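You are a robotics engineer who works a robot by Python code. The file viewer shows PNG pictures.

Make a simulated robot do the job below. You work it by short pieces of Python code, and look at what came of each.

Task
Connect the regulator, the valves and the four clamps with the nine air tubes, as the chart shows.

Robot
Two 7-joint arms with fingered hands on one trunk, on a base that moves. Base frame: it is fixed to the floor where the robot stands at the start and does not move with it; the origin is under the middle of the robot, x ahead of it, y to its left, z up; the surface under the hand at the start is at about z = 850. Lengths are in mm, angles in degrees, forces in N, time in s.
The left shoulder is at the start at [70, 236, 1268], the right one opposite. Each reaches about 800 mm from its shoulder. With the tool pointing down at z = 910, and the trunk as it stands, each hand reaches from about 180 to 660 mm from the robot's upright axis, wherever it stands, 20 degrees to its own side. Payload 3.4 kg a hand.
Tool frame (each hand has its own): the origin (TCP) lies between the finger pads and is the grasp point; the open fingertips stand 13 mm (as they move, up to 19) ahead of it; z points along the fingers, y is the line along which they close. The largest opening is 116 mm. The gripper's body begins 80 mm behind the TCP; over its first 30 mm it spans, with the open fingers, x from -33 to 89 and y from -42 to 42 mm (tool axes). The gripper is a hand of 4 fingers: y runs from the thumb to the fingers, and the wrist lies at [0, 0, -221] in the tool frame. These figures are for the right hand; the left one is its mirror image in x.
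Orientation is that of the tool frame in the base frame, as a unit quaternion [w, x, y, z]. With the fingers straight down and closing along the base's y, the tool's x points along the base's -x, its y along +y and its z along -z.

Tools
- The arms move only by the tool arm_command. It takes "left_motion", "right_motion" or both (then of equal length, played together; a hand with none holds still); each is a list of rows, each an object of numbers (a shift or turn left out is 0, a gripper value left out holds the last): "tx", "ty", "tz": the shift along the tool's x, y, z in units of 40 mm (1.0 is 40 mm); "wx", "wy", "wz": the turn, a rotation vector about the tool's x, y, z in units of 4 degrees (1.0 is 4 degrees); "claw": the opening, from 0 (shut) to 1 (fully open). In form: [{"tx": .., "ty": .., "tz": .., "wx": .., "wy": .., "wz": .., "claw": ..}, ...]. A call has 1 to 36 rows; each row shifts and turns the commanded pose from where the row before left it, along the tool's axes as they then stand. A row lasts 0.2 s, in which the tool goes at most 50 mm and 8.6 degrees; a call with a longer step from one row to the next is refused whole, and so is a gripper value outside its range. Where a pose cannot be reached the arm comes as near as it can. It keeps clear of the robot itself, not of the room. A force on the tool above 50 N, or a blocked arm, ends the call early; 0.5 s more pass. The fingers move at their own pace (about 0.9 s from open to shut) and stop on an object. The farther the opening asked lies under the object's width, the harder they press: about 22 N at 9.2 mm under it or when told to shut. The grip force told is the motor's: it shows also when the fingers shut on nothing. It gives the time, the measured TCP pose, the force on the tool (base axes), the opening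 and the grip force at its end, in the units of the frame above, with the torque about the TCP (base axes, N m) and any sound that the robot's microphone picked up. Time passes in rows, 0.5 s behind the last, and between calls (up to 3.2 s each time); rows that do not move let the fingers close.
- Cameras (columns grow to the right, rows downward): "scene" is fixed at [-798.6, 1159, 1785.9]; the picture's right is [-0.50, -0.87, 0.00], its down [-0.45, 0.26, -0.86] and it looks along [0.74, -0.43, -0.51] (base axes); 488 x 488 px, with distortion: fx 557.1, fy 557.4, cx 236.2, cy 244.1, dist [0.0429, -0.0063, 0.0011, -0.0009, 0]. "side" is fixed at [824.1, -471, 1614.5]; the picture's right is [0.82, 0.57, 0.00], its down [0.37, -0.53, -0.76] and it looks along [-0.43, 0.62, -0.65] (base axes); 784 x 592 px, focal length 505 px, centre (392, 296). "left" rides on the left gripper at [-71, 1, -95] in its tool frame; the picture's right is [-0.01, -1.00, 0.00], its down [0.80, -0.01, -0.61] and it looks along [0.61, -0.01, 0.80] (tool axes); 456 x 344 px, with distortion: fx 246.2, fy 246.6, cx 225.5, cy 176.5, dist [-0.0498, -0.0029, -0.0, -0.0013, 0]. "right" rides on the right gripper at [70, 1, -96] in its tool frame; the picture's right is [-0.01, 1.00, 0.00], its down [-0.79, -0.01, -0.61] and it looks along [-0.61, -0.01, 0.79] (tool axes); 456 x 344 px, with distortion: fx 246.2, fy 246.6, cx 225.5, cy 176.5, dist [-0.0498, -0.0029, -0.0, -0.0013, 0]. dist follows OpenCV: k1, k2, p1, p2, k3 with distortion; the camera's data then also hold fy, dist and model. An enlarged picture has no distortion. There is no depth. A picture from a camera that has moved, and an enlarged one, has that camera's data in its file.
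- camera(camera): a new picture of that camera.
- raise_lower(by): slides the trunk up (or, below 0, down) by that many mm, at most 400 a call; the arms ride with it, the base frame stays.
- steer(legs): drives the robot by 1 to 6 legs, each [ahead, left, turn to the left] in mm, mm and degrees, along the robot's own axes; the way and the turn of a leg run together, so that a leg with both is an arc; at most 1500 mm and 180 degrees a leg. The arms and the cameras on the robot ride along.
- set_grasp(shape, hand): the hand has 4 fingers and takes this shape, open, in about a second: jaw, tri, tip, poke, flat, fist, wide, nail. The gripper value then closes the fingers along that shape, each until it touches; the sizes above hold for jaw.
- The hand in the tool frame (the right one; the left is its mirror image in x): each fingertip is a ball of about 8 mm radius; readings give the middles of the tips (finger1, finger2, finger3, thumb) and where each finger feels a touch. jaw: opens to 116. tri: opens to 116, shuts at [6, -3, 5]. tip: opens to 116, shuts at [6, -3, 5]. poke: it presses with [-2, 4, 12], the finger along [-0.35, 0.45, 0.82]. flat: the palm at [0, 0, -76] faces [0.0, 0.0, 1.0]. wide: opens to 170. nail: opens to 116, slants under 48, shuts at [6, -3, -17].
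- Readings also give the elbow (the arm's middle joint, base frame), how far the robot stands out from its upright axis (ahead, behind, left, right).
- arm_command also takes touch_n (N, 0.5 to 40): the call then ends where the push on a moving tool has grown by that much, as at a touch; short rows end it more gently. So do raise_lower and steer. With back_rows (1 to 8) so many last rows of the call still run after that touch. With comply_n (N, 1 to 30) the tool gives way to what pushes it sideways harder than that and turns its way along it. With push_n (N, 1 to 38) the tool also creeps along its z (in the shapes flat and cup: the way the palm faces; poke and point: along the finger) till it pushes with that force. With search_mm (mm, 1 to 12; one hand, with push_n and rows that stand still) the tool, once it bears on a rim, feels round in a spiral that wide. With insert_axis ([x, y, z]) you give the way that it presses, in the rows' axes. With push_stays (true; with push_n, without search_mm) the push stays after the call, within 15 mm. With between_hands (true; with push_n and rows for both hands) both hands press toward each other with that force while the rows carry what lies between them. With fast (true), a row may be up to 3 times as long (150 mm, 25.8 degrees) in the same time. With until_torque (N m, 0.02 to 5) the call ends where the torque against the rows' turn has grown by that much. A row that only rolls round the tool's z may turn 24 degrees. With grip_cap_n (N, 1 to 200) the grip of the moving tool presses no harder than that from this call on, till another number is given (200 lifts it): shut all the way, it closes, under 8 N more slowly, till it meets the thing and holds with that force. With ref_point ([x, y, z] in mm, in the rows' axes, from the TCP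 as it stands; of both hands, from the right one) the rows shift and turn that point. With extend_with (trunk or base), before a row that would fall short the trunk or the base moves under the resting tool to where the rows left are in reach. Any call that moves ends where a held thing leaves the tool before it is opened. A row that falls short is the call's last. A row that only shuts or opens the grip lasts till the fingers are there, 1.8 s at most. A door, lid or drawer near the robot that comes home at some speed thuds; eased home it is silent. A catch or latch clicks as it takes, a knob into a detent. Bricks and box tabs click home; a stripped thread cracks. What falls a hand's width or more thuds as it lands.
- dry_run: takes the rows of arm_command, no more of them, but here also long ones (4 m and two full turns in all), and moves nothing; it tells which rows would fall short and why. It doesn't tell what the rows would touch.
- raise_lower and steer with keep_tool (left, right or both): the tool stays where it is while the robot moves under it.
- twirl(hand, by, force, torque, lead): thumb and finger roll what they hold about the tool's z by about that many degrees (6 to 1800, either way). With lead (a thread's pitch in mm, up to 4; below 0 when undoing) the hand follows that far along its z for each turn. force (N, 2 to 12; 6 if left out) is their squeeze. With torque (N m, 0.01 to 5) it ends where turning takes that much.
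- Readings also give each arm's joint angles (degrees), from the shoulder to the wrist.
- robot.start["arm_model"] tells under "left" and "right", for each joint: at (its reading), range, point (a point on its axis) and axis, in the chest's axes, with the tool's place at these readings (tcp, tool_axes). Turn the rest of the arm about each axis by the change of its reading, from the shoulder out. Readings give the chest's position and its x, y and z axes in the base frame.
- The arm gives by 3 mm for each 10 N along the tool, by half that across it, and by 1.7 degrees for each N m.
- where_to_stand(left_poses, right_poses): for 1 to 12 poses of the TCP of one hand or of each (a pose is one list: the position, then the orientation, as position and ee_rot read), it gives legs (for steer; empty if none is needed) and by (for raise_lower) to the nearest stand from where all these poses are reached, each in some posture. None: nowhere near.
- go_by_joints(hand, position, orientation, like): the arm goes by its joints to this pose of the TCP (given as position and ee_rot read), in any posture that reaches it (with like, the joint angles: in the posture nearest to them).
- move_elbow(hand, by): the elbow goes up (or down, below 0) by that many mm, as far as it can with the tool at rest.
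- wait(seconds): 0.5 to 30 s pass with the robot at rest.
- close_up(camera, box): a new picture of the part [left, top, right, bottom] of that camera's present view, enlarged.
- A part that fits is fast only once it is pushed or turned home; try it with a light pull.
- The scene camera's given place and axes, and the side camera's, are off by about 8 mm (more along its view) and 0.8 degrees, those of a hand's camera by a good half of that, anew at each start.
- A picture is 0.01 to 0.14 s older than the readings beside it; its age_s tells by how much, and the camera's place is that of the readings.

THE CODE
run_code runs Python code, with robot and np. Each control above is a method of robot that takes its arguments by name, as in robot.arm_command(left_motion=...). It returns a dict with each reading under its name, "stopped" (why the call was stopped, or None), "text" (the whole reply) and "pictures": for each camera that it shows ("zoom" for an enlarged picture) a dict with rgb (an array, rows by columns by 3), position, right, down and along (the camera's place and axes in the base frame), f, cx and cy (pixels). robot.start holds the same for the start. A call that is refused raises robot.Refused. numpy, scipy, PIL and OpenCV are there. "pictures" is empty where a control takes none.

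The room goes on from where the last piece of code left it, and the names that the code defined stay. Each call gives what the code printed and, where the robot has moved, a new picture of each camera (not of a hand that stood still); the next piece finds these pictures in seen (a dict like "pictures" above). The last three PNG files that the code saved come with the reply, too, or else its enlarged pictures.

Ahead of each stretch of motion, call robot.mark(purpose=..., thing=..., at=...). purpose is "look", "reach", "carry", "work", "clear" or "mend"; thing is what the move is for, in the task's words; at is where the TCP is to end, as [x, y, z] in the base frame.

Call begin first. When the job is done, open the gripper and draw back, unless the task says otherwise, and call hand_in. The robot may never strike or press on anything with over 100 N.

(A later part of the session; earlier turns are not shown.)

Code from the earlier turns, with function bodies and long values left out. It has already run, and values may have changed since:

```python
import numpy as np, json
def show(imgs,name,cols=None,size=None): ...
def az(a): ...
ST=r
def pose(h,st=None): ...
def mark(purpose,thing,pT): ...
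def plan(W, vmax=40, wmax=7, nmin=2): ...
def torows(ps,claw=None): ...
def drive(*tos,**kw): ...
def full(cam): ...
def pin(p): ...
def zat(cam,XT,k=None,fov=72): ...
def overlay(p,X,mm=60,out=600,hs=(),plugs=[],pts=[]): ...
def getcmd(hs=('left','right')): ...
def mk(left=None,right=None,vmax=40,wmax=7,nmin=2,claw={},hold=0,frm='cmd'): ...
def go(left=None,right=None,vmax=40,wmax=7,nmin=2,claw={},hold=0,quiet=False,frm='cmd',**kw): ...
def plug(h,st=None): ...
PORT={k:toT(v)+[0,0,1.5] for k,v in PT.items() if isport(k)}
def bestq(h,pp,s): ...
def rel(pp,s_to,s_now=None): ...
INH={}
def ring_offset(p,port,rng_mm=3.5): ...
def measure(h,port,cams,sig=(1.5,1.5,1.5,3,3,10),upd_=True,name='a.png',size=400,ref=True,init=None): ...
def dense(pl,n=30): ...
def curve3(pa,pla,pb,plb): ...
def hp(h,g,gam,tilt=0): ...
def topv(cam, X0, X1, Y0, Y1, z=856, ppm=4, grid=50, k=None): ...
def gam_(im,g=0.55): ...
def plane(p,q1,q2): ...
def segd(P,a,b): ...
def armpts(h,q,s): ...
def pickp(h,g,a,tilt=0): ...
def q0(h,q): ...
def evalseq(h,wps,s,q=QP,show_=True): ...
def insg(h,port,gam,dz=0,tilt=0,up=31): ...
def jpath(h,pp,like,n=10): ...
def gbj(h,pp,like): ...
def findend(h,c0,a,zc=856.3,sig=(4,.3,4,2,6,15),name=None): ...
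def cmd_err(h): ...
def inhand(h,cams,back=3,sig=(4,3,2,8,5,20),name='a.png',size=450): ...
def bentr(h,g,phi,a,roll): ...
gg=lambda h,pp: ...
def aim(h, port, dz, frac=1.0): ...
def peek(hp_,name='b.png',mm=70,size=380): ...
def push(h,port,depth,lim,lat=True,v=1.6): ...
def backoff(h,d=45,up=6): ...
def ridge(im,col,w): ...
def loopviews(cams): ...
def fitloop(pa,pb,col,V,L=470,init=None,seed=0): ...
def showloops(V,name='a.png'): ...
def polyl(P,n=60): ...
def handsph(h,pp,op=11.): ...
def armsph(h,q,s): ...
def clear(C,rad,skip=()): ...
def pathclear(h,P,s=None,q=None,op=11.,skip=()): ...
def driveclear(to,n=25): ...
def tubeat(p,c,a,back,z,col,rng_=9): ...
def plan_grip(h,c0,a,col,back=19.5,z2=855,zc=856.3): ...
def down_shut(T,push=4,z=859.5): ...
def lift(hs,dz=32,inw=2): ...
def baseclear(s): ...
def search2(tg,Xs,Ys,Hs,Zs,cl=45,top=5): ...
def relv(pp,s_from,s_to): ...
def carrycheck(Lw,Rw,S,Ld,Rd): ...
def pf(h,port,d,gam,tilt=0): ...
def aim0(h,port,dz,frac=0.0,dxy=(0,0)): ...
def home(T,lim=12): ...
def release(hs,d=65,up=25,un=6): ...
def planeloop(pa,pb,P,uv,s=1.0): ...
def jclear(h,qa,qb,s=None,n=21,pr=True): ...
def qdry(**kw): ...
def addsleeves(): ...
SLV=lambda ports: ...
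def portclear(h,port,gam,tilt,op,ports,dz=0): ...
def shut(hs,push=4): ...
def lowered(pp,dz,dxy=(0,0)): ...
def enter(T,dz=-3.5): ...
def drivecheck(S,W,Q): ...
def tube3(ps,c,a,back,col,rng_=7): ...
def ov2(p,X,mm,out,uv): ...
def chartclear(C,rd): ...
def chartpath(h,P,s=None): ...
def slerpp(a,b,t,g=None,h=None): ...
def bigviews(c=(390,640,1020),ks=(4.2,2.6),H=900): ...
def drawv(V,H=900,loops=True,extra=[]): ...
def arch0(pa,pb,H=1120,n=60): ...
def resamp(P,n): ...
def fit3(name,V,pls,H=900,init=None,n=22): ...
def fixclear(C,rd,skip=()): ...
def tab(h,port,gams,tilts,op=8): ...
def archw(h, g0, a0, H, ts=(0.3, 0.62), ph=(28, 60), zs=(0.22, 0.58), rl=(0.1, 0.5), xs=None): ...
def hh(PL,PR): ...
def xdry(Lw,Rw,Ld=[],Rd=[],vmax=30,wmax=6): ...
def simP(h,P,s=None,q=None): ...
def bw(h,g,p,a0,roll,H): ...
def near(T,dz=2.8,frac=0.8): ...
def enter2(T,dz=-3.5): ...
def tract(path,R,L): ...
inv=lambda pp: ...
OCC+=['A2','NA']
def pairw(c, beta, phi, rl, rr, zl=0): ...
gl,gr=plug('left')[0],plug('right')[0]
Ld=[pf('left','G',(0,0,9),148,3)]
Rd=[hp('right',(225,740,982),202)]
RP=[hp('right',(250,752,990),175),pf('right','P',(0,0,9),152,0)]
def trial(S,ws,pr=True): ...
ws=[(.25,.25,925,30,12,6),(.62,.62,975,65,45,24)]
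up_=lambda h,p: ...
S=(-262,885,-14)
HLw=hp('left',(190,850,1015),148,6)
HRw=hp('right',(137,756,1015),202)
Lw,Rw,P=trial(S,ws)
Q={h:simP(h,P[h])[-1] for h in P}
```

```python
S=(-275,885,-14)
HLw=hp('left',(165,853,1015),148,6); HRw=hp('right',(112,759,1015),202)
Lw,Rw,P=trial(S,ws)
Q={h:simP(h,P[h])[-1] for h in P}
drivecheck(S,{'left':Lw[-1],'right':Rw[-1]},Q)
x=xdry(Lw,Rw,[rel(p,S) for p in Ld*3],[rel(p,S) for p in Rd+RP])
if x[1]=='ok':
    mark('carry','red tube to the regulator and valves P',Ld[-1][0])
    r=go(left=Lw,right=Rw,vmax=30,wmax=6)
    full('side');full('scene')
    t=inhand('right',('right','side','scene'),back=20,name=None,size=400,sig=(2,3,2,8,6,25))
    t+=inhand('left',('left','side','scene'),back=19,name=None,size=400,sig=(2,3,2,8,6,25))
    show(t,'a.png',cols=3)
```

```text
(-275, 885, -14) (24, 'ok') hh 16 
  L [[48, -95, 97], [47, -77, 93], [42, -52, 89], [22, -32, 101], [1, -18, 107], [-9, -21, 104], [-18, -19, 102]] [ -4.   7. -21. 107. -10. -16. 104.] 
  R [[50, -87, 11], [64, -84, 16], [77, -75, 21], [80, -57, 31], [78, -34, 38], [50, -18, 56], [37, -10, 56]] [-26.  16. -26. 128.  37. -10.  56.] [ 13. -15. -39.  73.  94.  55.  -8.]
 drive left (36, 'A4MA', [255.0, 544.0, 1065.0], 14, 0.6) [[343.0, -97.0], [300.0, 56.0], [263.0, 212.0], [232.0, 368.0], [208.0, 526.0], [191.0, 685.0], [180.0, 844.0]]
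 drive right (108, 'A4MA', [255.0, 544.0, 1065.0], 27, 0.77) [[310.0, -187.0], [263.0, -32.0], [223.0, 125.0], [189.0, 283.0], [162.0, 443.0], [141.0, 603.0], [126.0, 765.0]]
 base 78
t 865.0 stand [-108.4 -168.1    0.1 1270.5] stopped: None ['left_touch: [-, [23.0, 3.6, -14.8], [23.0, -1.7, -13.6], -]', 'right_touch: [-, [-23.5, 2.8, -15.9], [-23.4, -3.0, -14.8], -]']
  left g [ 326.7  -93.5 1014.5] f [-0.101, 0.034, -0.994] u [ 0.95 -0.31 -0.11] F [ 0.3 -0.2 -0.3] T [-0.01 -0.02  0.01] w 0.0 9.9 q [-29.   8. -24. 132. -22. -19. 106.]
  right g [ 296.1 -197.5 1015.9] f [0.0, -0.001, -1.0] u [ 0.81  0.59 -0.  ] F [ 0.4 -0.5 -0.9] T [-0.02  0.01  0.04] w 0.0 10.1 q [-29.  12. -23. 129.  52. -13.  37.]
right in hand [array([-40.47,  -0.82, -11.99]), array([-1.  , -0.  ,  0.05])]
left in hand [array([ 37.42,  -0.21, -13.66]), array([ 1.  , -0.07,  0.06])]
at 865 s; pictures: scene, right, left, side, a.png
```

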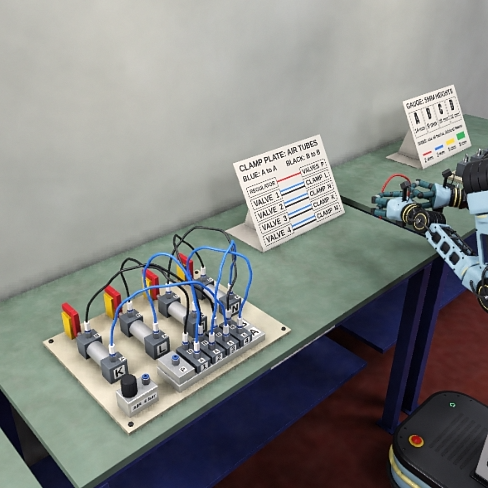

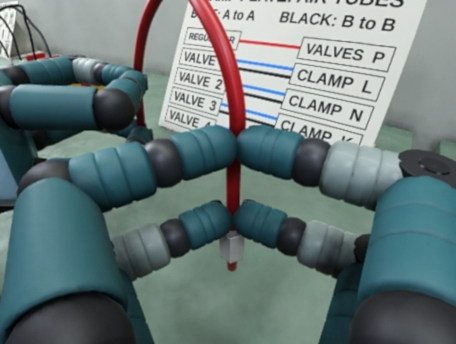

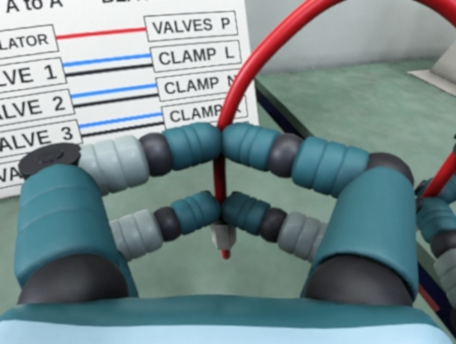

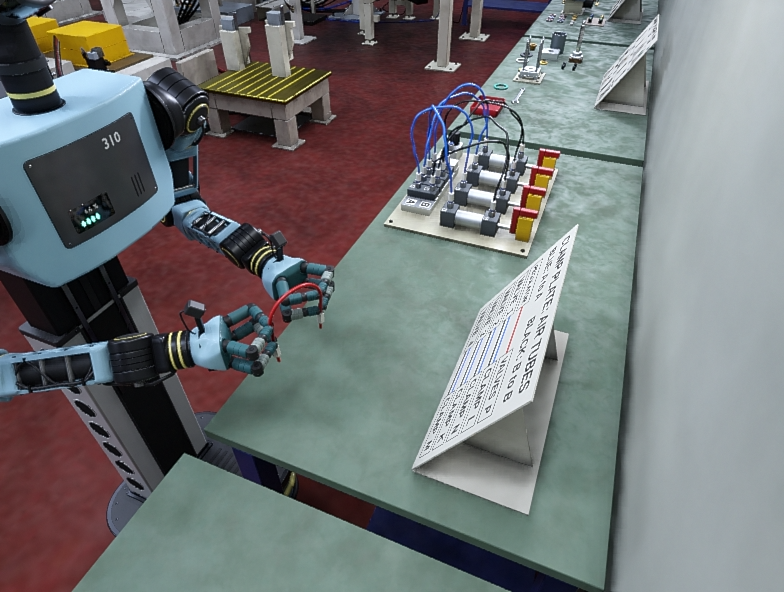

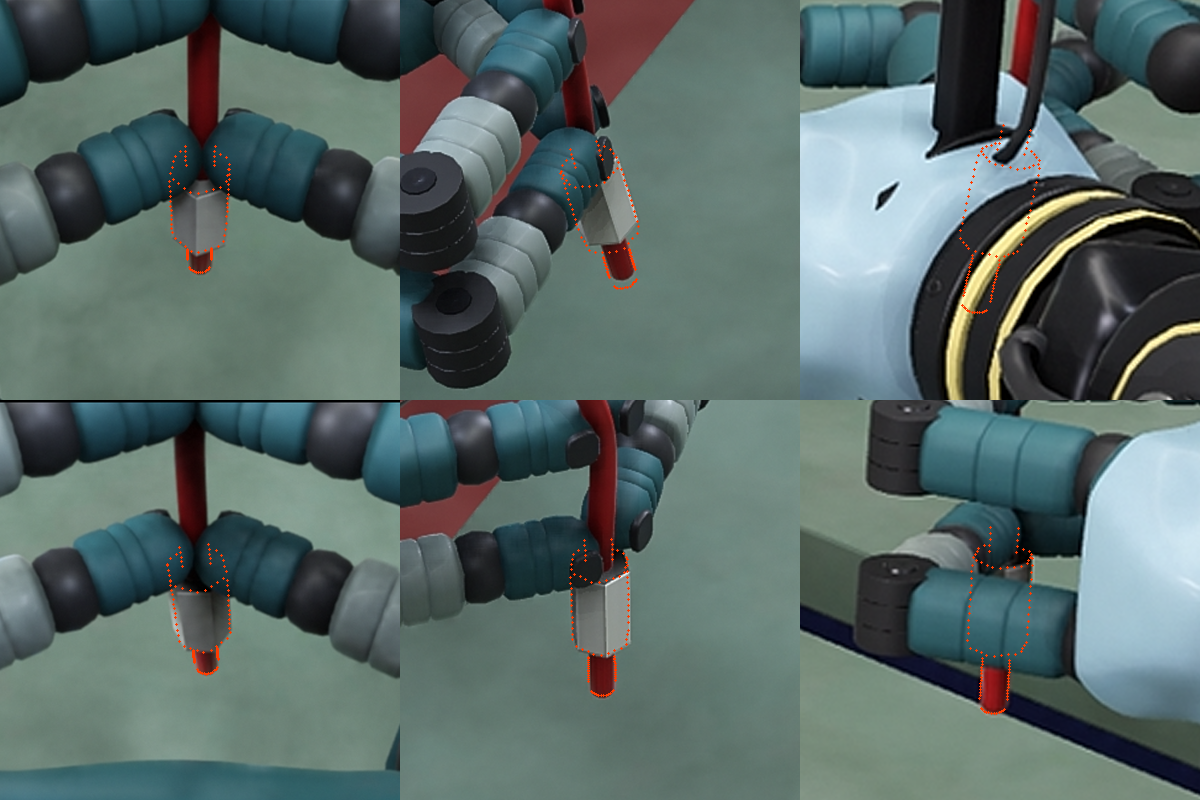

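```python
INH['right']=(np.array([-38.2,-0.5,-14.3]),np.array([-.998,0,.06]),INH['right'][2])
driveclear(S)
drive(S)
Ld=[hp('left',(250,838,1000),148,6),pf('left','G',(0,0,9),148,3)]; Rd=[hp('right',(197,744,998),202),hp('right',(225,740,982),202)]
print(xdry(Ld,Rd,[Ld[-1]]*2,RP,vmax=18,wmax=5))
PP=plan({'left':[pose('left')]+Ld,'right':[pose('right')]+Rd},18,5)
for h in PP: pathclear(h,PP[h],op=0); print(min(fixclear(*handsph(h,p,0)) for p in PP[h]))
print(hh(PP['left'],PP['right']), Ld[-1][1][:,2], [fixclear(*handsph('left',pf('left','G',(0,0,-15.5),148,t),op),('G',)) for t in (3,5) for op in (0,8)])
```

```text
drive left (37, 'A4MA', [256.0, 544.0, 1057.0], 12, np.float64(0.62))
drive right (109, 'A4MA', [255.0, 544.0, 1065.0], 27, np.float64(0.79))
t 870.6 stand [-273.2  883.3  -14.  1270.7] stopped: None ['left_touch: [-, [23.0, 3.0, -15.7], [22.6, -2.1, -14.6], -]', 'right_touch: [-, [-23.1, 3.1, -14.8], [-22.7, -3.3, -13.7], -]']
  left g [ 164.4  846.1 1013.4] f [-0.092, 0.058, -0.994] u [ 0.84 -0.53 -0.11] F [-0.4 -0.8  1.2] T [ 0.03 -0.06 -0.04] w 0.0 9.7 q [-29.   8. -24. 131. -22. -19. 106.]
  right g [ 108.9  752.8 1016.4] f [0.003, -0.001, -1.0] u [0.93 0.37 0.  ] F [ 0.3  0.4 -0.5] T [ 0.01  0.04 -0.01] w 0.0 10.2 q [-29.  12. -23. 129.  52. -13.  37.]
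(9, "right hand would fall short: row 11 (row 11: the arm would meet the robot's body; short by 18.0 mm and 11.0 degrees; the last pose is in reach with th")
left hand (82, 'A3KA', [372.0, 825.0, 1051.0], 9, 9) arm (239, 'A3KA', [335.0, 785.0, 1096.0], 13, 9) q [ -4.   8. -21. 107. -10. -18. 102.]
(32, 'knob', 29)
right hand (37, 'A1LA', [272.0, 688.0, 1019.0], 31, 9) arm (189, 'A2NA', [268.0, 649.0, 1004.0], 13, 9) q [ -2.  14. -28. 103.  58.  -8.  43.]
(43, 'A1', 12)
24 [ 0.84 -0.53 -0.11] [(7, 'knob', 29), (8, 'knob', 28), (7, 'knob', 29), (8, 'knob', 29)]
at 871 s; pictures: scene, right, left, side
```

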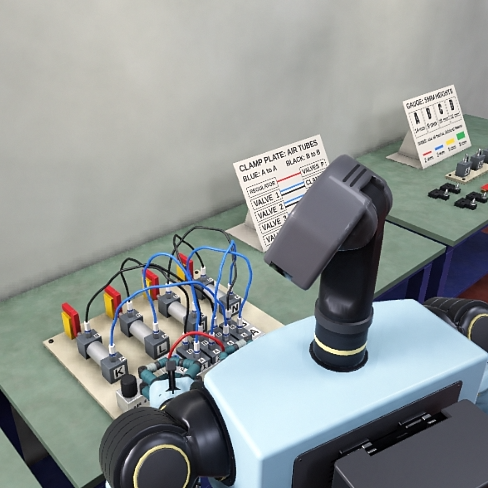

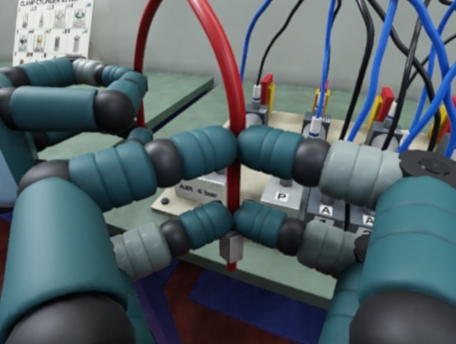

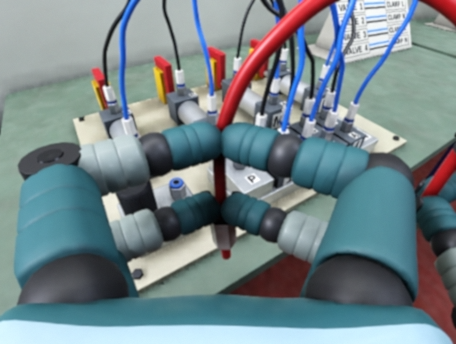

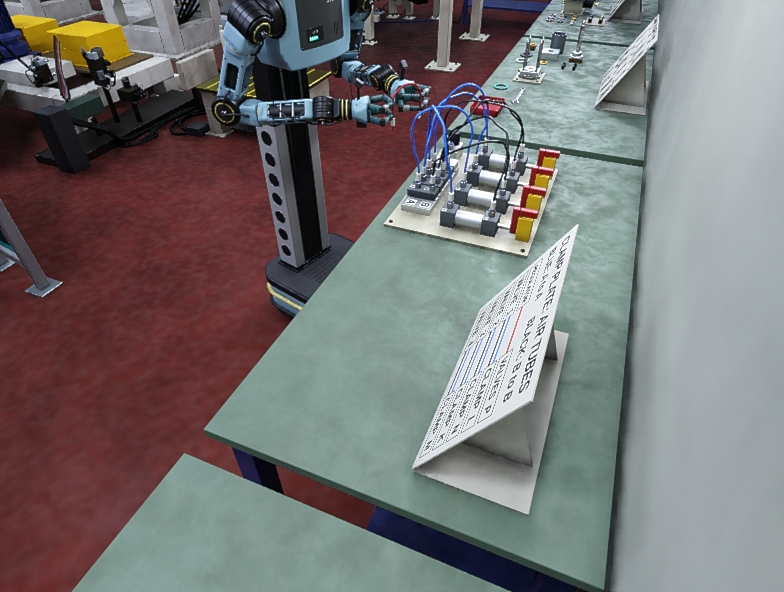

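```python
LB_=[hp('left',(225,880,985),143,6),hp('left',(185,985,1020),120,10)]
x=xdry(Ld,Rd,LB_+[LB_[-1]]*2,[Rd[-1]]*2+RP,vmax=18,wmax=5); print(x, hh([LB_[-1]],[RP[-1]]))
if x[1]=='ok':
    r=go(left=Ld,right=Rd,vmax=18,wmax=5)
    full('side');full('scene')
    measure('left','G',('left','side','scene'),name='a.png')
    t=inhand('right',('right','side','scene'),back=19,name='b.png',size=400,sig=(1.5,2,2,4,4,25))
```

```text
(9, "right hand would fall short: row 13 (row 13: the arm would meet the robot's body; short by 18.0 mm and 11.0 degrees; the last pose is in reach with th") 84
at 871 s; pictures: scene, side
```

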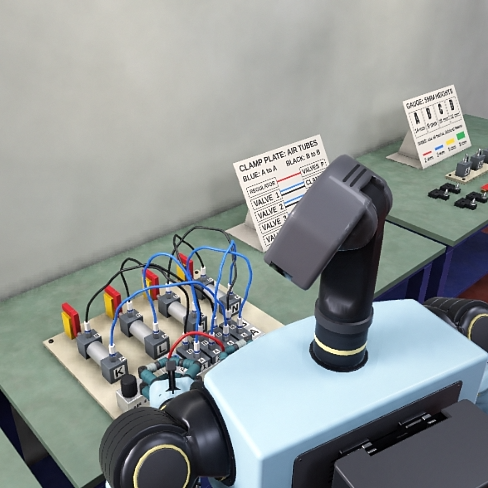

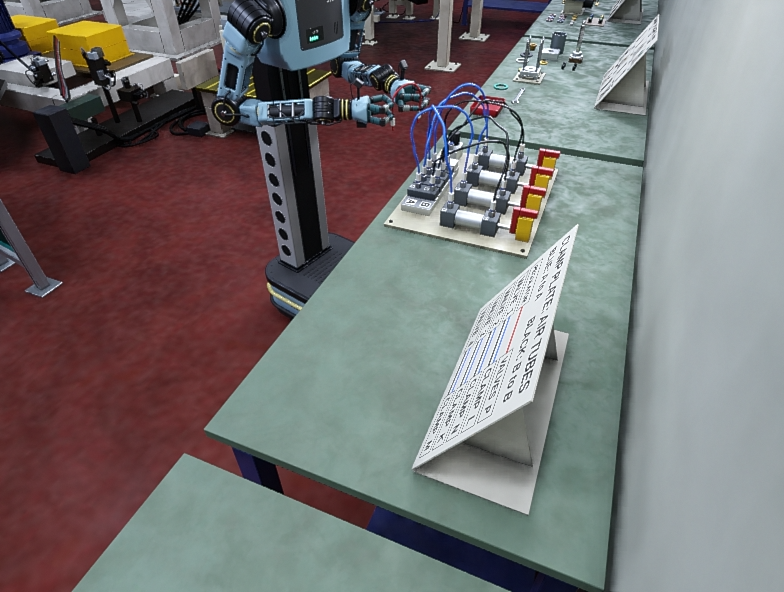

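```python
def xd(left,right,show_=False):
    R={}
    if left: R['left_motion']=torows([getcmd(['left'])['left']]+left)
    if right: R['right_motion']=torows([getcmd(['right'])['right']]+right)
    d=robot.dry_run(**R); return d['text'] if show_ else ('ok' if 'short' not in d['text'] else d['text'][:330])
def seg(h,W,v,w): return plan({h:W},v,w)[h][1:]
A=seg('right',[getcmd(['right'])['right']]+Rd,30,7)
for nm,gam,mid in (('a',152,hp('right',(250,752,990),175)),('b',158,hp('right',(250,752,990),178)),('c',152,hp('right',(250,752,992),178,10)),('d',152,hp('right',(250,752,990),178,-8))):
    B=seg('right',[Rd[-1],mid,pf('right','P',(0,0,9),gam,0)],12,5)+[pf('right','P',(0,0,-15),gam,0)]
    Rr=A+B; Ll=[pose('left'),LB_[-1]]+[LB_[-1]]*(len(Rr)-2)
    print(nm,len(A),len(B),xd(Ll,Rr)); print(simP('right',Rr)[::3].round().astype(int).tolist())
print({k:v for k,v in ST.items() if 'elbow' in k})
```

```text
a 7 14 right hand would fall short: row 17, 18, 19, 20, 21 (row 17: the arm would meet the robot's body; short by 3.0 mm and 2.0 degrees; the last pose is in reach with the trunk moved by 50.0 mm; with extend_with the robot looks for a place from which the rows are in reach)
left fingertips at the last pose, as now bent (base frame): [
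[[-27, 11, -22, 127, 52, -14, 38], [-12, 9, -23, 114, 53, -14, 41], [-2, 13, -28, 103, 60, -8, 42], [-9, -6, -20, 104, 41, -10, 41], [-13, -23, -17, 99, -3, -2, 68], [0, -14, -32, 89, -89, -34, 167], [10, -17, -36, 76, -90, -51, 172]]
b 7 12 right hand would fall short: row 16, 19 (row 16: the arm would meet the robot's body; short by 4.0 mm and 2.0 degrees; the last pose is in reach with the trunk moved by 50.0 mm; with extend_with the robot looks for a place from which the rows are in reach)
left fingertips at the last pose, as now bent (base frame): [[-31.0, 1002
[[-27, 11, -22, 127, 52, -14, 38], [-12, 9, -23, 114, 53, -14, 41], [-2, 13, -28, 103, 60, -8, 42], [-9, -7, -20, 103, 40, -10, 41], [-11, -23, -17, 96, 62, 3, 3], [-1, -23, -24, 85, 80, 28, -11], [7, -18, -30, 74, 83, 41, -3]]
c 7 14 right hand would fall short: row 19, 20, 21 (row 19: the arm would meet the robot's body; short by 4.0 mm and 3.0 degrees; the last pose is in reach with the trunk moved by 50.0 mm; with extend_with the robot looks for a place from which the rows are in reach)
left fingertips at the last pose, as now bent (base frame): [[-31.0, 
[[-27, 11, -22, 127, 52, -14, 38], [-12, 9, -23, 114, 53, -14, 41], [-2, 13, -28, 103, 60, -8, 42], [-10, -10, -17, 105, 33, -18, 45], [-11, -23, -19, 103, -21, -19, 86], [-3, -21, -27, 91, -81, -29, 150], [11, -15, -38, 76, -86, -53, 172]]
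d 7 14 ok
[[-27, 11, -22, 127, 52, -14, 38], [-12, 9, -23, 114, 53, -14, 41], [-2, 13, -28, 103, 60, -8, 42], [-7, 0, -24, 101, 48, -3, 38], [-7, -11, -25, 92, 45, 13, 31], [-4, -20, -26, 86, 69, 27, 1], [8, -19, -33, 75, 85, 48, -6]]
{'left_elbow': [-496.6, 1057.3, 1017.4], 'right_elbow': [-508.5, 515.8, 1023.7]}
at 871 s; pictures: scene, side
```

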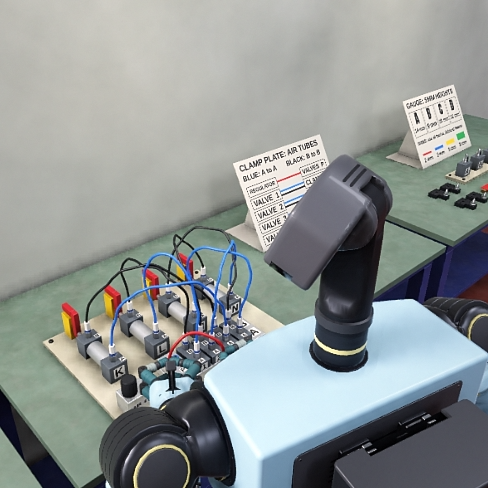

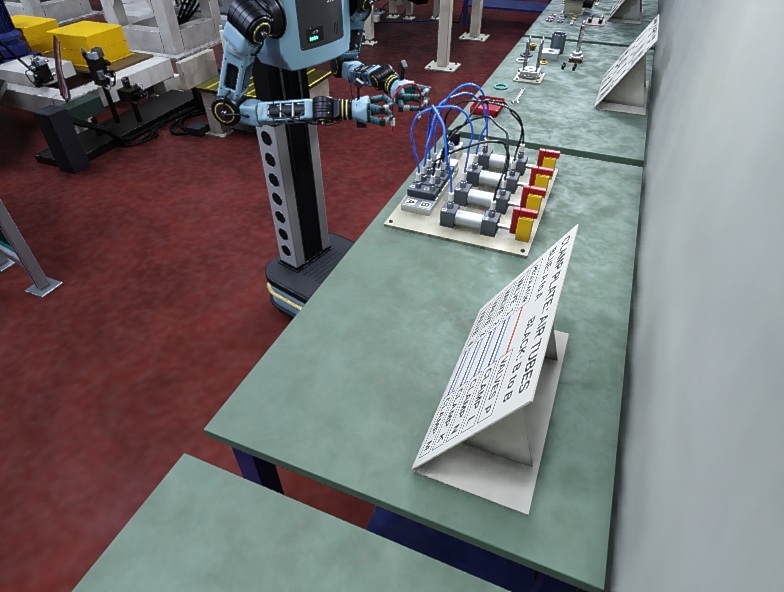

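```python
Rd=[hp('right',(197,744,998),202,-3),hp('right',(225,740,980),202,-5)]
x=xdry(Ld,Rd,vmax=18,wmax=5); print(x, hh(Ld,Rd))
if x[1]=='ok':
    r=go(left=Ld,right=Rd,vmax=18,wmax=5)
    full('side');full('scene')
    measure('left','G',('left','side','scene'),name='a.png')
    t=inhand('right',('right','side','scene'),back=19,name='b.png',size=400,sig=(1.5,2,2,4,4,25))
```

```text
(9, 'ok') 25
t 873.0 stand [-273.2  883.3  -14.  1270.6] stopped: None ['left_touch: [-, [23.4, 3.2, -14.7], [22.6, -1.7, -14.6], -]', 'right_touch: [-, [-23.7, 2.2, -14.9], [-22.5, -4.2, -14.7], -]']
  left g [279.4 832.9 982.6] f [-0.06, 0.112, -0.992] u [ 0.84 -0.52 -0.11] F [ 0.3 -0.6  0.3] T [ 0.03 -0.01  0.01] w 0.0 10.1 q [ -5.   9. -21. 108. -13. -18. 105.]
  right g [226.4 740.9 980.4] f [0.074, 0.034, -0.997] u [0.93 0.37 0.08] F [ 0.7  0.5 -0.3] T [-0.03  0.01  0.  ] w 0.0 10.2 q [  6.  24. -42. 100.  68.   9.  44.]
  left port offset [-0.32 -1.34] 0.88
  side port offset [1.06 1.06] 0.65
  scene port offset [ 1.08 -0.36] 0.0
 tip-port [0.1 0.2 8.4] f [-0.039, 0.018, -0.999] in hand [array([ 38.02,  -0.89, -13.91]), array([ 1.  , -0.07,  0.07])]
right in hand [array([-35.87,  -0.95, -14.72]), array([-1.  , -0.02,  0.05])]
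at 873 s; pictures: scene, right, left, side, a.png, b.png
```

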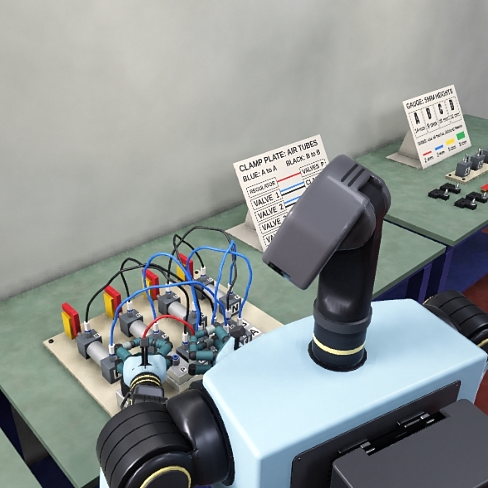

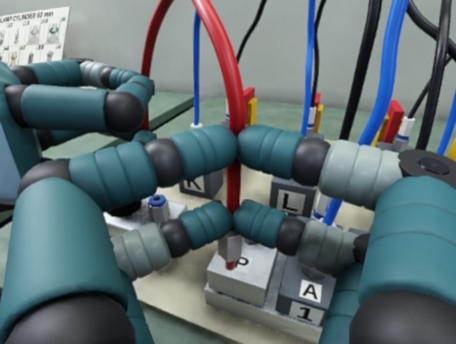

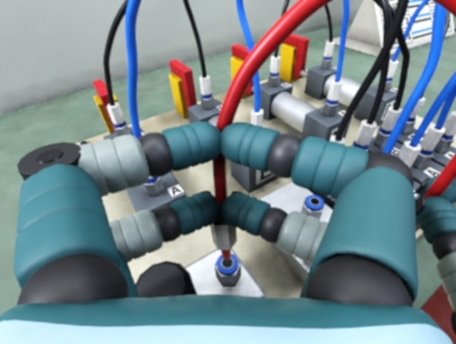

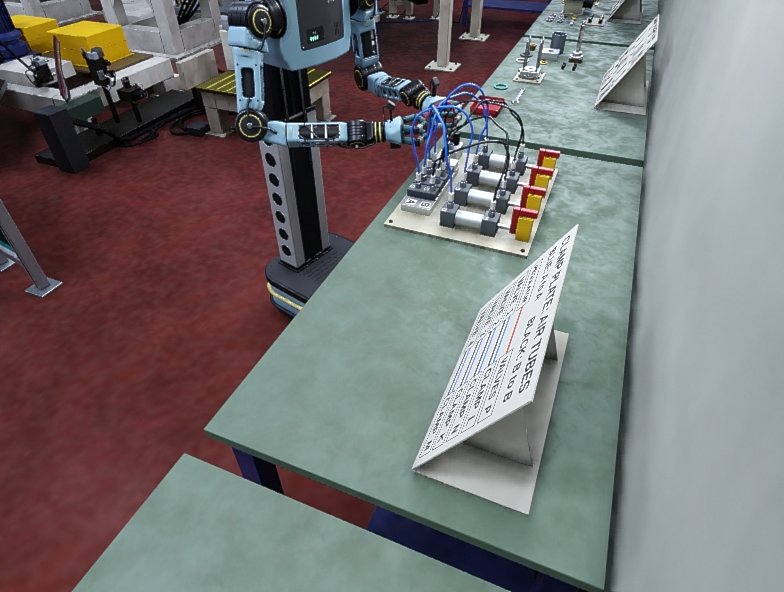

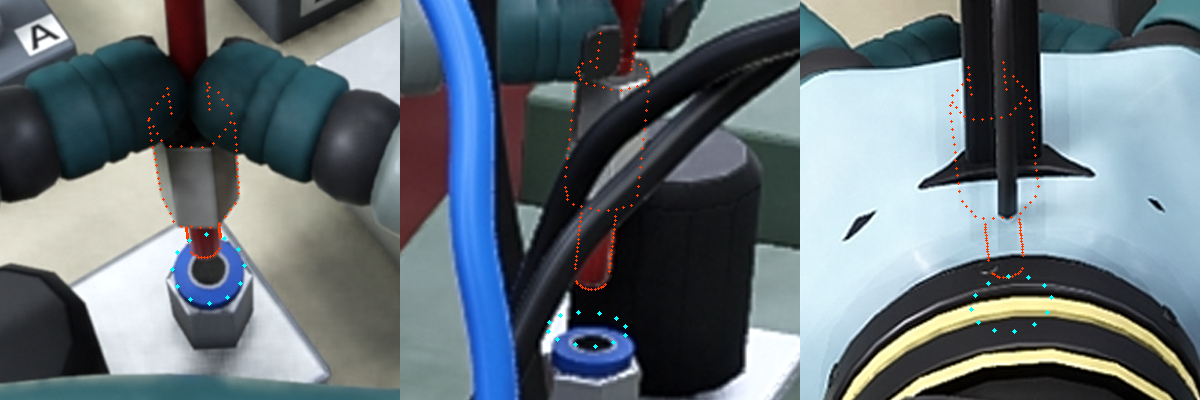

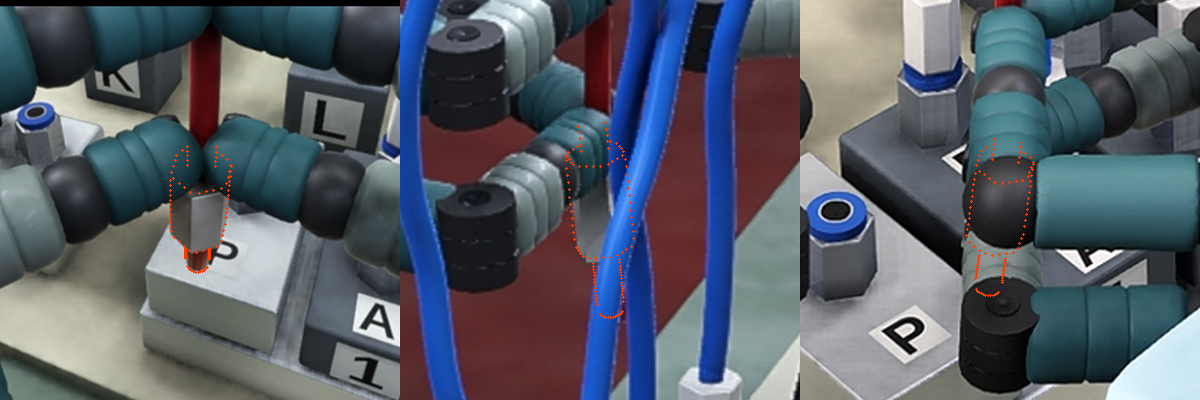

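```python
full('left');full('right');full('side');full('scene')
def triport(port,cams,rng=5.0):
    A=np.zeros((3,3));b=np.zeros(3); t=[]
    for cam in cams:
        p=zat(cam,PORT[port],fov=60); d,dm,q=ring_offset(p,port,rng); pr,o,R=pin(p); X=PORT[port]+R[0]*dm[0]+R[1]*dm[1]; v=(X-o)/np.linalg.norm(X-o)
        M=np.eye(3)-np.outer(v,v); A+=M; b+=M@X; print(cam,dm.round(2),round(q,2)); t.append(p)
    return np.linalg.solve(A,b),t
Gn,t=triport('G',('left','side','right')); print(Gn,PORT['G'])
Gn2,_=triport('G',('left','side')); print(Gn2)
Pn,t2=triport('P',('left','scene')); print(Pn,PORT['P'])
a=np.linspace(0,2*np.pi,12,endpoint=False); cir=np.stack([np.cos(a),np.sin(a),0*a],1)*6.9
show([overlay(p,Gn,45,400,pts=list(Gn+cir)) for p in t]+[overlay(p,Pn,45,400,pts=list(Pn+cir)) for p in t2],'a.png',cols=3)
```

```text
left [-0.26 -1.26] 0.87
side [2.05 3.65] 1.11
right [ 3.93 -0.1 ] 1.02
[281.   832.26 925.1 ] [277.97 833.74 927.63]
left [-0.26 -1.26] 0.87
side [2.05 3.65] 1.11
[280.64 832.61 924.7 ]
left [-0.92  0.54] 1.06
scene [ 0.05 -0.28] 1.06
[286.41 747.08 923.77] [285.48 747.49 924.98]
at 873 s; pictures: a.png
```

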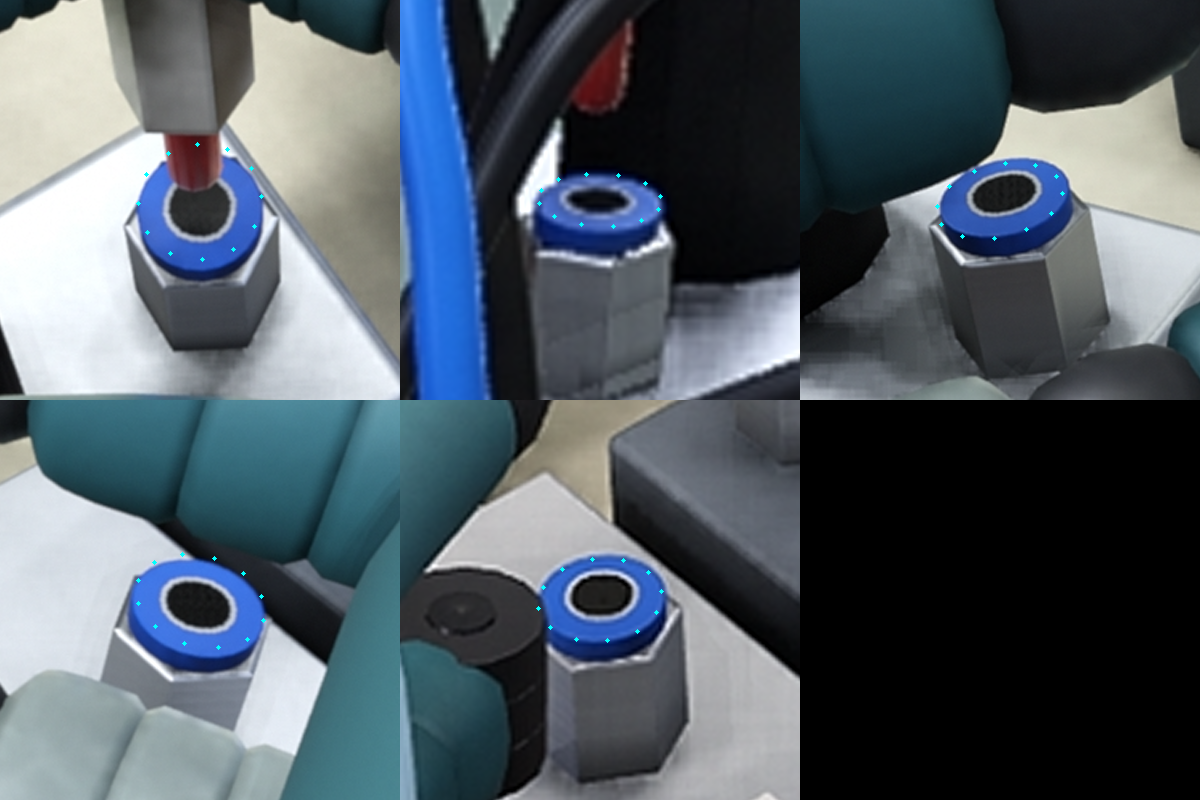

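```python
PORT['G']=np.array([280.9,832.4,924.95])
K0=np.array([281,876,942.])
a=np.linspace(0,2*np.pi,24,endpoint=False); cr=np.stack([np.cos(a),np.sin(a),0*a],1)
ps=[zat(c,K0,fov=90) for c in ('side','left','right')]
pts=list(K0+cr*14)+list(K0+cr[::2]*17-[0,0,4])+[K0]
show([overlay(p,K0,80,500,pts=pts) for p in ps if p],'a.png')
measure('left','G',('left','side'),name='b.png',sig=(1,1,1,2,2,10))
```

```text
left port offset [-0.02  0.46] 0.9
  side port offset [-0.13  0.1 ] 1.1
 tip-port [-1.2  0.6 11.5] f [-0.025, -0.001, -1.0] in hand [array([ 37.41,  -0.5 , -12.69]), array([ 0.99, -0.08,  0.09])]
at 873 s; pictures: a.png, b.png
```

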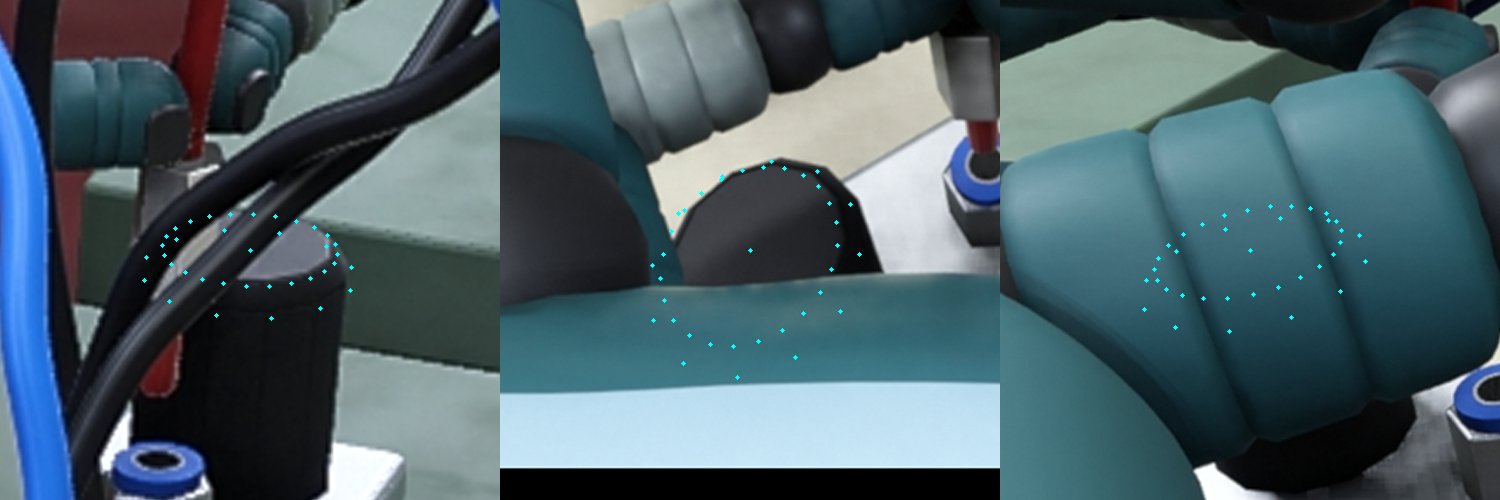

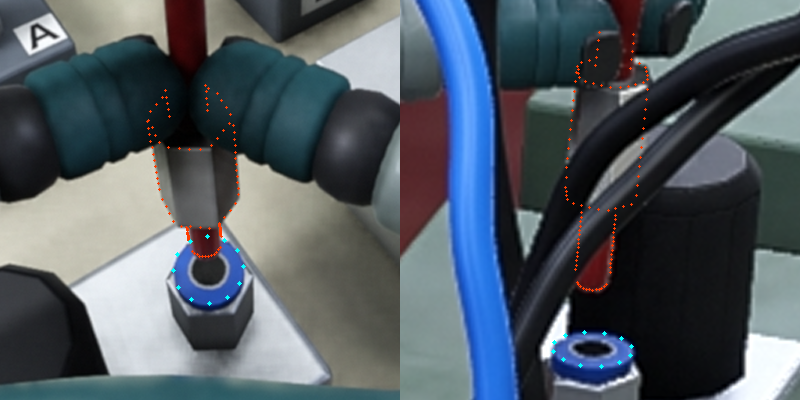

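```python
mark('work','push the red tube into the regulator',pose('left')[0]+[0,0,-28])
near({'left':'G'},dz=3.0,frac=0.0)
measure('left','G',('left','side'),name='a.png',sig=(1,1,1,1.5,1.5,10)); print(cmd_err('left'))
```

```text
t 874.8 stand [-273.2  883.3  -14.  1270.6] stopped: None ['left_touch: [-, [22.5, 2.4, -14.6], [23.2, -1.8, -14.5], -]', 'right_touch: [-, [-23.4, 1.9, -15.0], [-23.3, -2.6, -14.6], -]']
  left g [280.3 831.7 972.7] f [-0.061, 0.111, -0.992] u [ 0.84 -0.53 -0.11] F [-0.3 -0.1  0.2] T [0.04 0.02 0.01] w 0.0 10.1 q [ -5.   8. -21. 107. -13. -16. 105.]
  left port offset [0.74 0.54] 0.84
  side port offset [-0.13  0.12] 0.99
 tip-port [-0.7  0.3  2.3] f [-0.04, 0.022, -0.999] in hand [array([ 36.78,  -0.27, -12.87]), array([ 1.  , -0.06,  0.07])]
[ 0.29 -0.17  0.97]
at 875 s; pictures: scene, left, side, a.png
```

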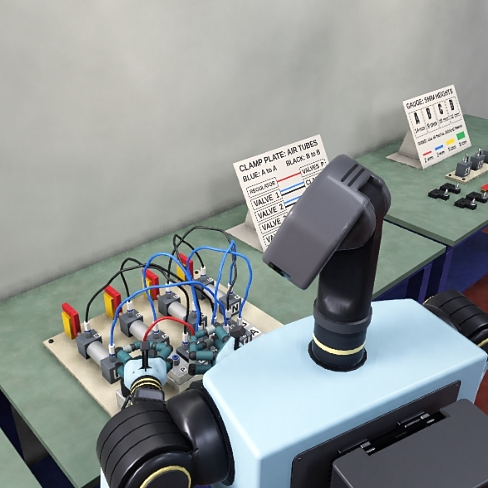

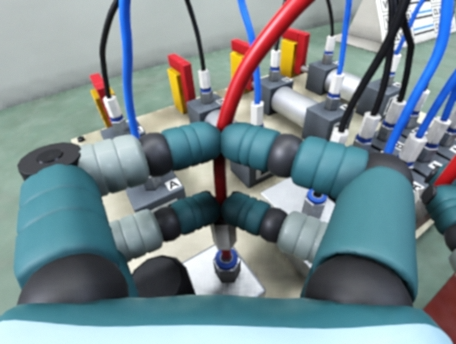

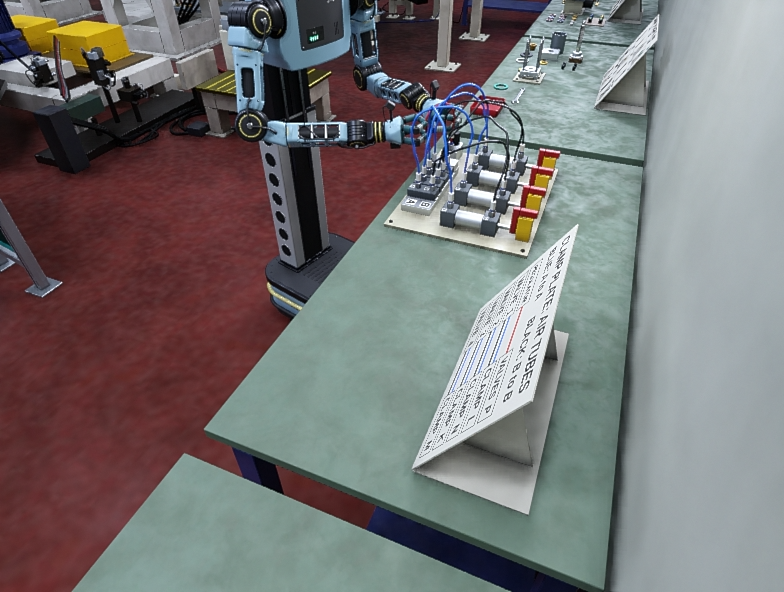

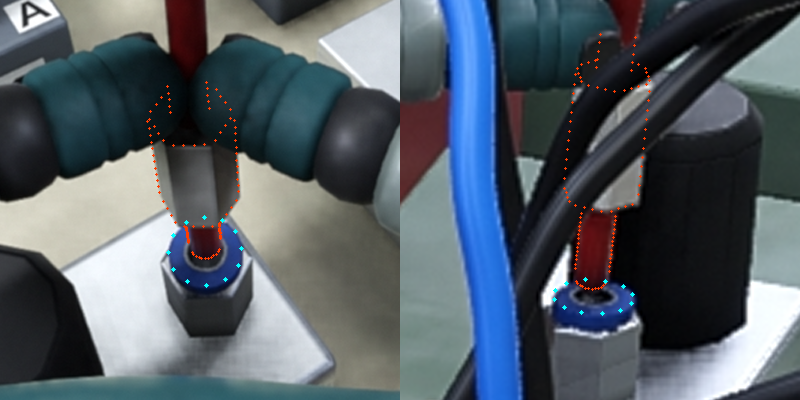

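```python
C=getcmd(['left'])['left']
r=go(left=[(C[0]+[0.2,0,-1],C[1]),(C[0]+[0.2,0,-6.5],C[1])],vmax=1.5,touch_n=3.5)
full('side')
peek([('left','G',('left','side'))],size=450)
```

```text
t 876.3 stand [-273.2  883.3  -14.  1270.7] stopped: None ['left_touch: [-, [22.8, 3.4, -14.5], [23.4, -3.3, -14.9], -]', 'right_touch: [-, [-22.9, 2.5, -15.1], [-22.6, -2.9, -14.6], -]']
  left g [280.2 831.9 968.9] f [-0.06, 0.11, -0.992] u [ 0.84 -0.53 -0.11] F [0.6 0.4 1.6] T [ 0.05  0.02 -0.03] w 0.0 10.0 q [ -5.   8. -21. 106. -13. -15. 105.]
at 876 s; pictures: scene, left, side, b.png
```

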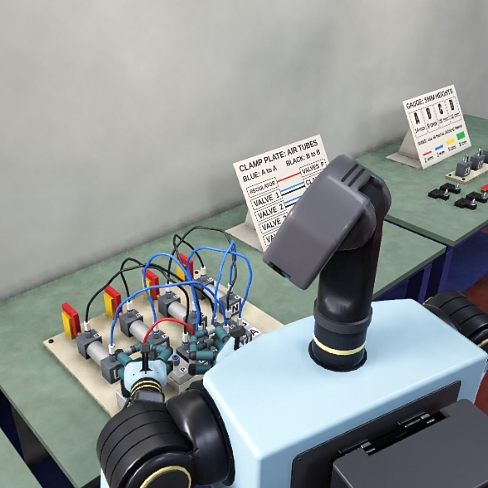

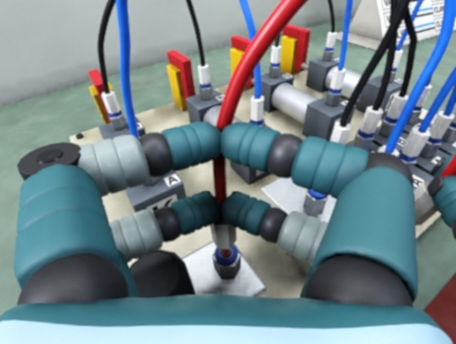

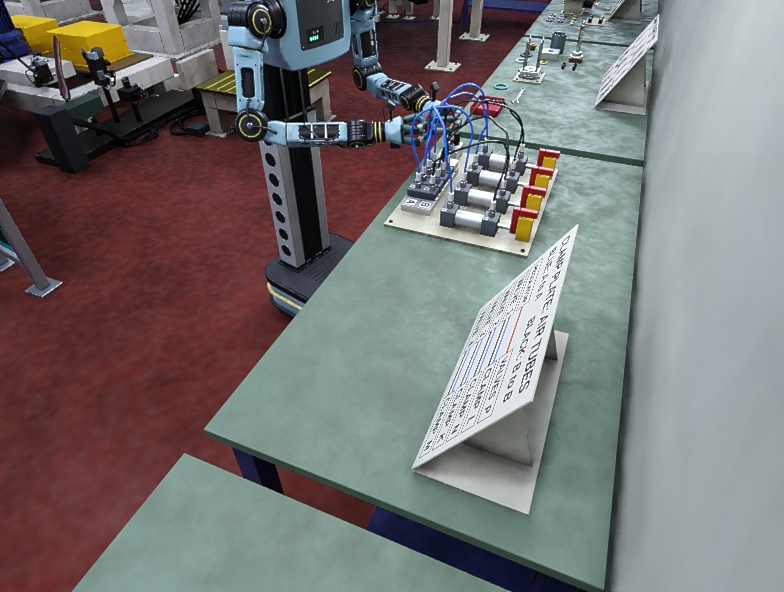

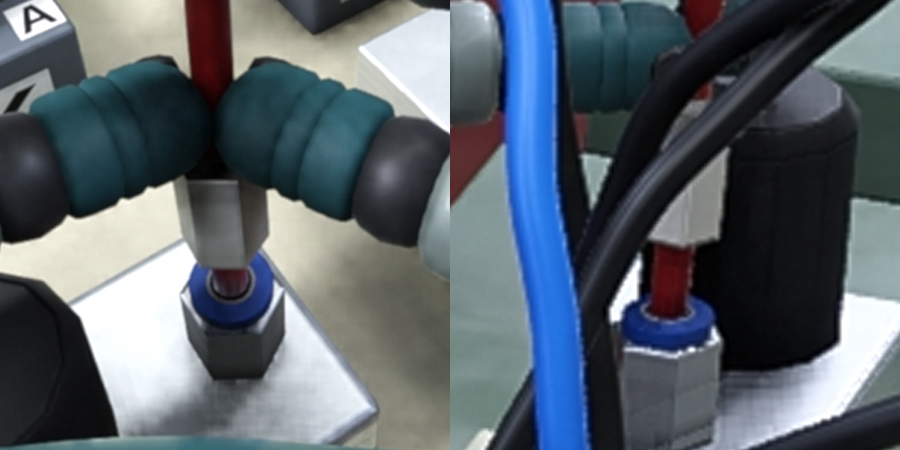

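```python
r=home({'left':19.0},14)
full('side')
peek([('left','G',('left','side'))],size=450)
```

```text
t 879.6 stand [-273.2  883.3  -14.  1271.9] stopped: None ['left_touch: [-, [21.8, 3.0, -15.4], [23.0, -2.7, -15.5], -]', 'right_touch: [-, [-22.9, 1.9, -14.7], [-22.3, -3.1, -15.1], -]', 'heard: snap']
  left g [280.2 831.  954. ] f [-0.058, 0.111, -0.992] u [ 0.84 -0.53 -0.11] F [-0.8  0.6 14.9] T [0.16 0.18 0.01] w 0.0 21.8 q [ -5.   7. -20. 102. -14. -12. 104.]
at 880 s; pictures: scene, left, side, b.png
```

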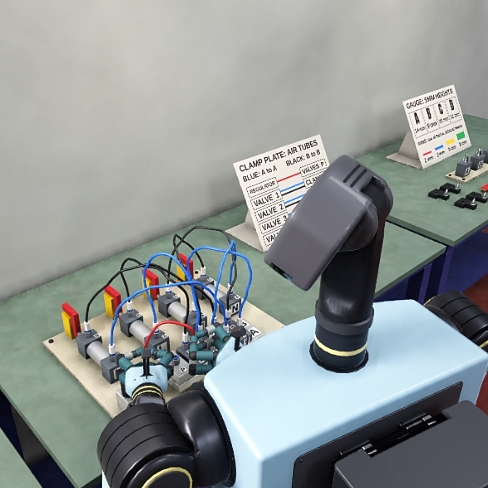

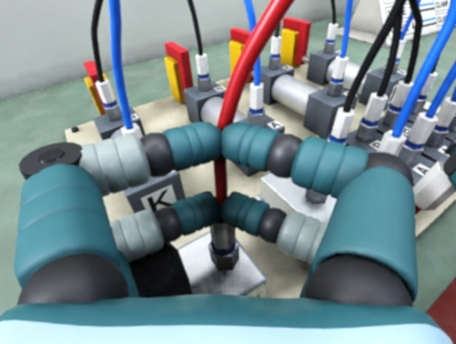

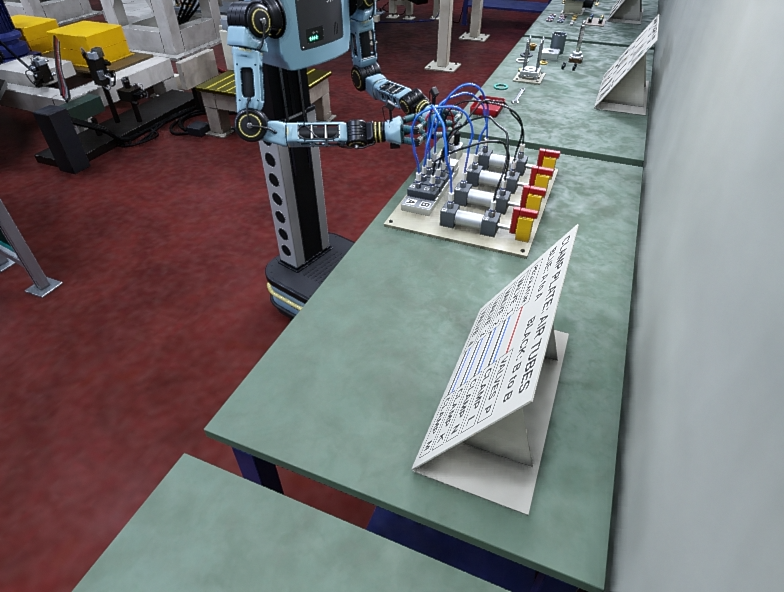

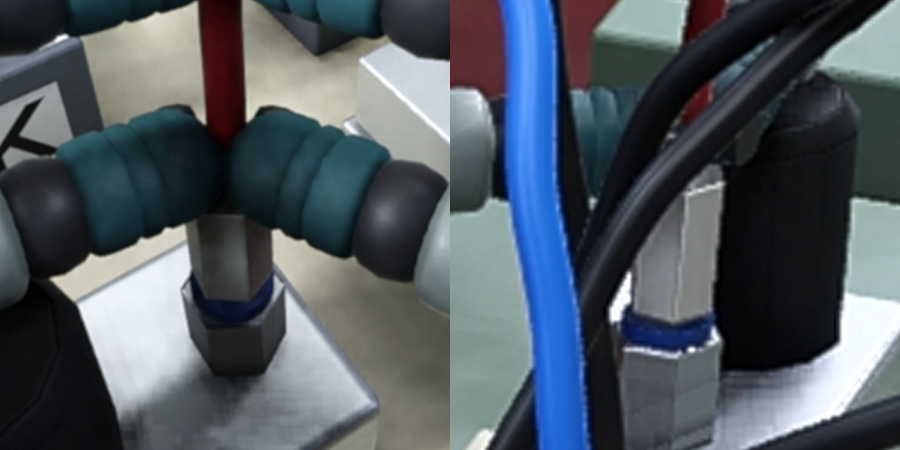

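```python
OCC+=['G']
CL=getcmd(['left'])['left']; print(cmd_err('left')); CL=(CL[0]+[0,0,6.5],CL[1])
Lw=[(CL[0]+az(148)*32+[0,0,12],CL[1]),hp('left',(205,905,975),130,4),hp('left',(200,955,955),113,0)]
P_=plan({'left':[CL]+Lw},22,6)['left']; print([fixclear(*handsph('left',p,10),('G',))[:2] for p in P_][:6],hh(P_,[pose('right')]*len(P_)))
print(xdry(Lw,None,vmax=22,wmax=6))
INH['right']=(np.array([-37.6,-0.6,-14.3]),np.array([-.998,-0.01,.055]),INH['right'][2])
RP=[hp('right',(250,750,983),178,-4),pf('right','P',(0,0,9),152,0)]
B=seg('right',[getcmd(['right'])['right']]+RP,14,5)+[pf('right','P',(0,0,-15),152,0)]
print(xd([Lw[1],Lw[-1]]+[Lw[-1]]*len(B),[getcmd(['right'])['right']]*2+B)); print(simP('right',B)[::3].round().astype(int).tolist())
print([clear(*handsph('right',p,0))[0] for p in B],[fixclear(*handsph('right',p,0),('P',))[:2] for p in B][-4:],hh([Lw[-1]]*len(B),B))
print('upper pinch to G top',[round(np.linalg.norm((up_('right',p)-PORT['G'])[:2])) for p in B])
```

```text
[ 0.32  0.24 -5.36]
[(5, 'knob'), (8, 'knob'), (13, 'knob'), (19, 'knob'), (28, 'knob'), (42, 'knob')] 24
(11, 'ok')
ok
[[5, 22, -40, 100, 68, 9, 42], [-7, -3, -25, 98, 63, 4, 22], [-8, -18, -22, 92, 63, 13, 8], [0, -20, -28, 82, 77, 35, -5], [11, -17, -36, 73, 89, 53, -6]]
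[38, 38, 37, 36, 36, 35, 34, 32, 31, 29, 27, 25, 25, 20] [(26, 'G'), (26, 'G'), (26, 'G'), (8, 'G')] 64
upper pinch to G top [109, 105, 101, 97, 93, 89, 86, 84, 83, 83, 84, 85, 86, 86]
at 880 s; pictures: scene, side
```

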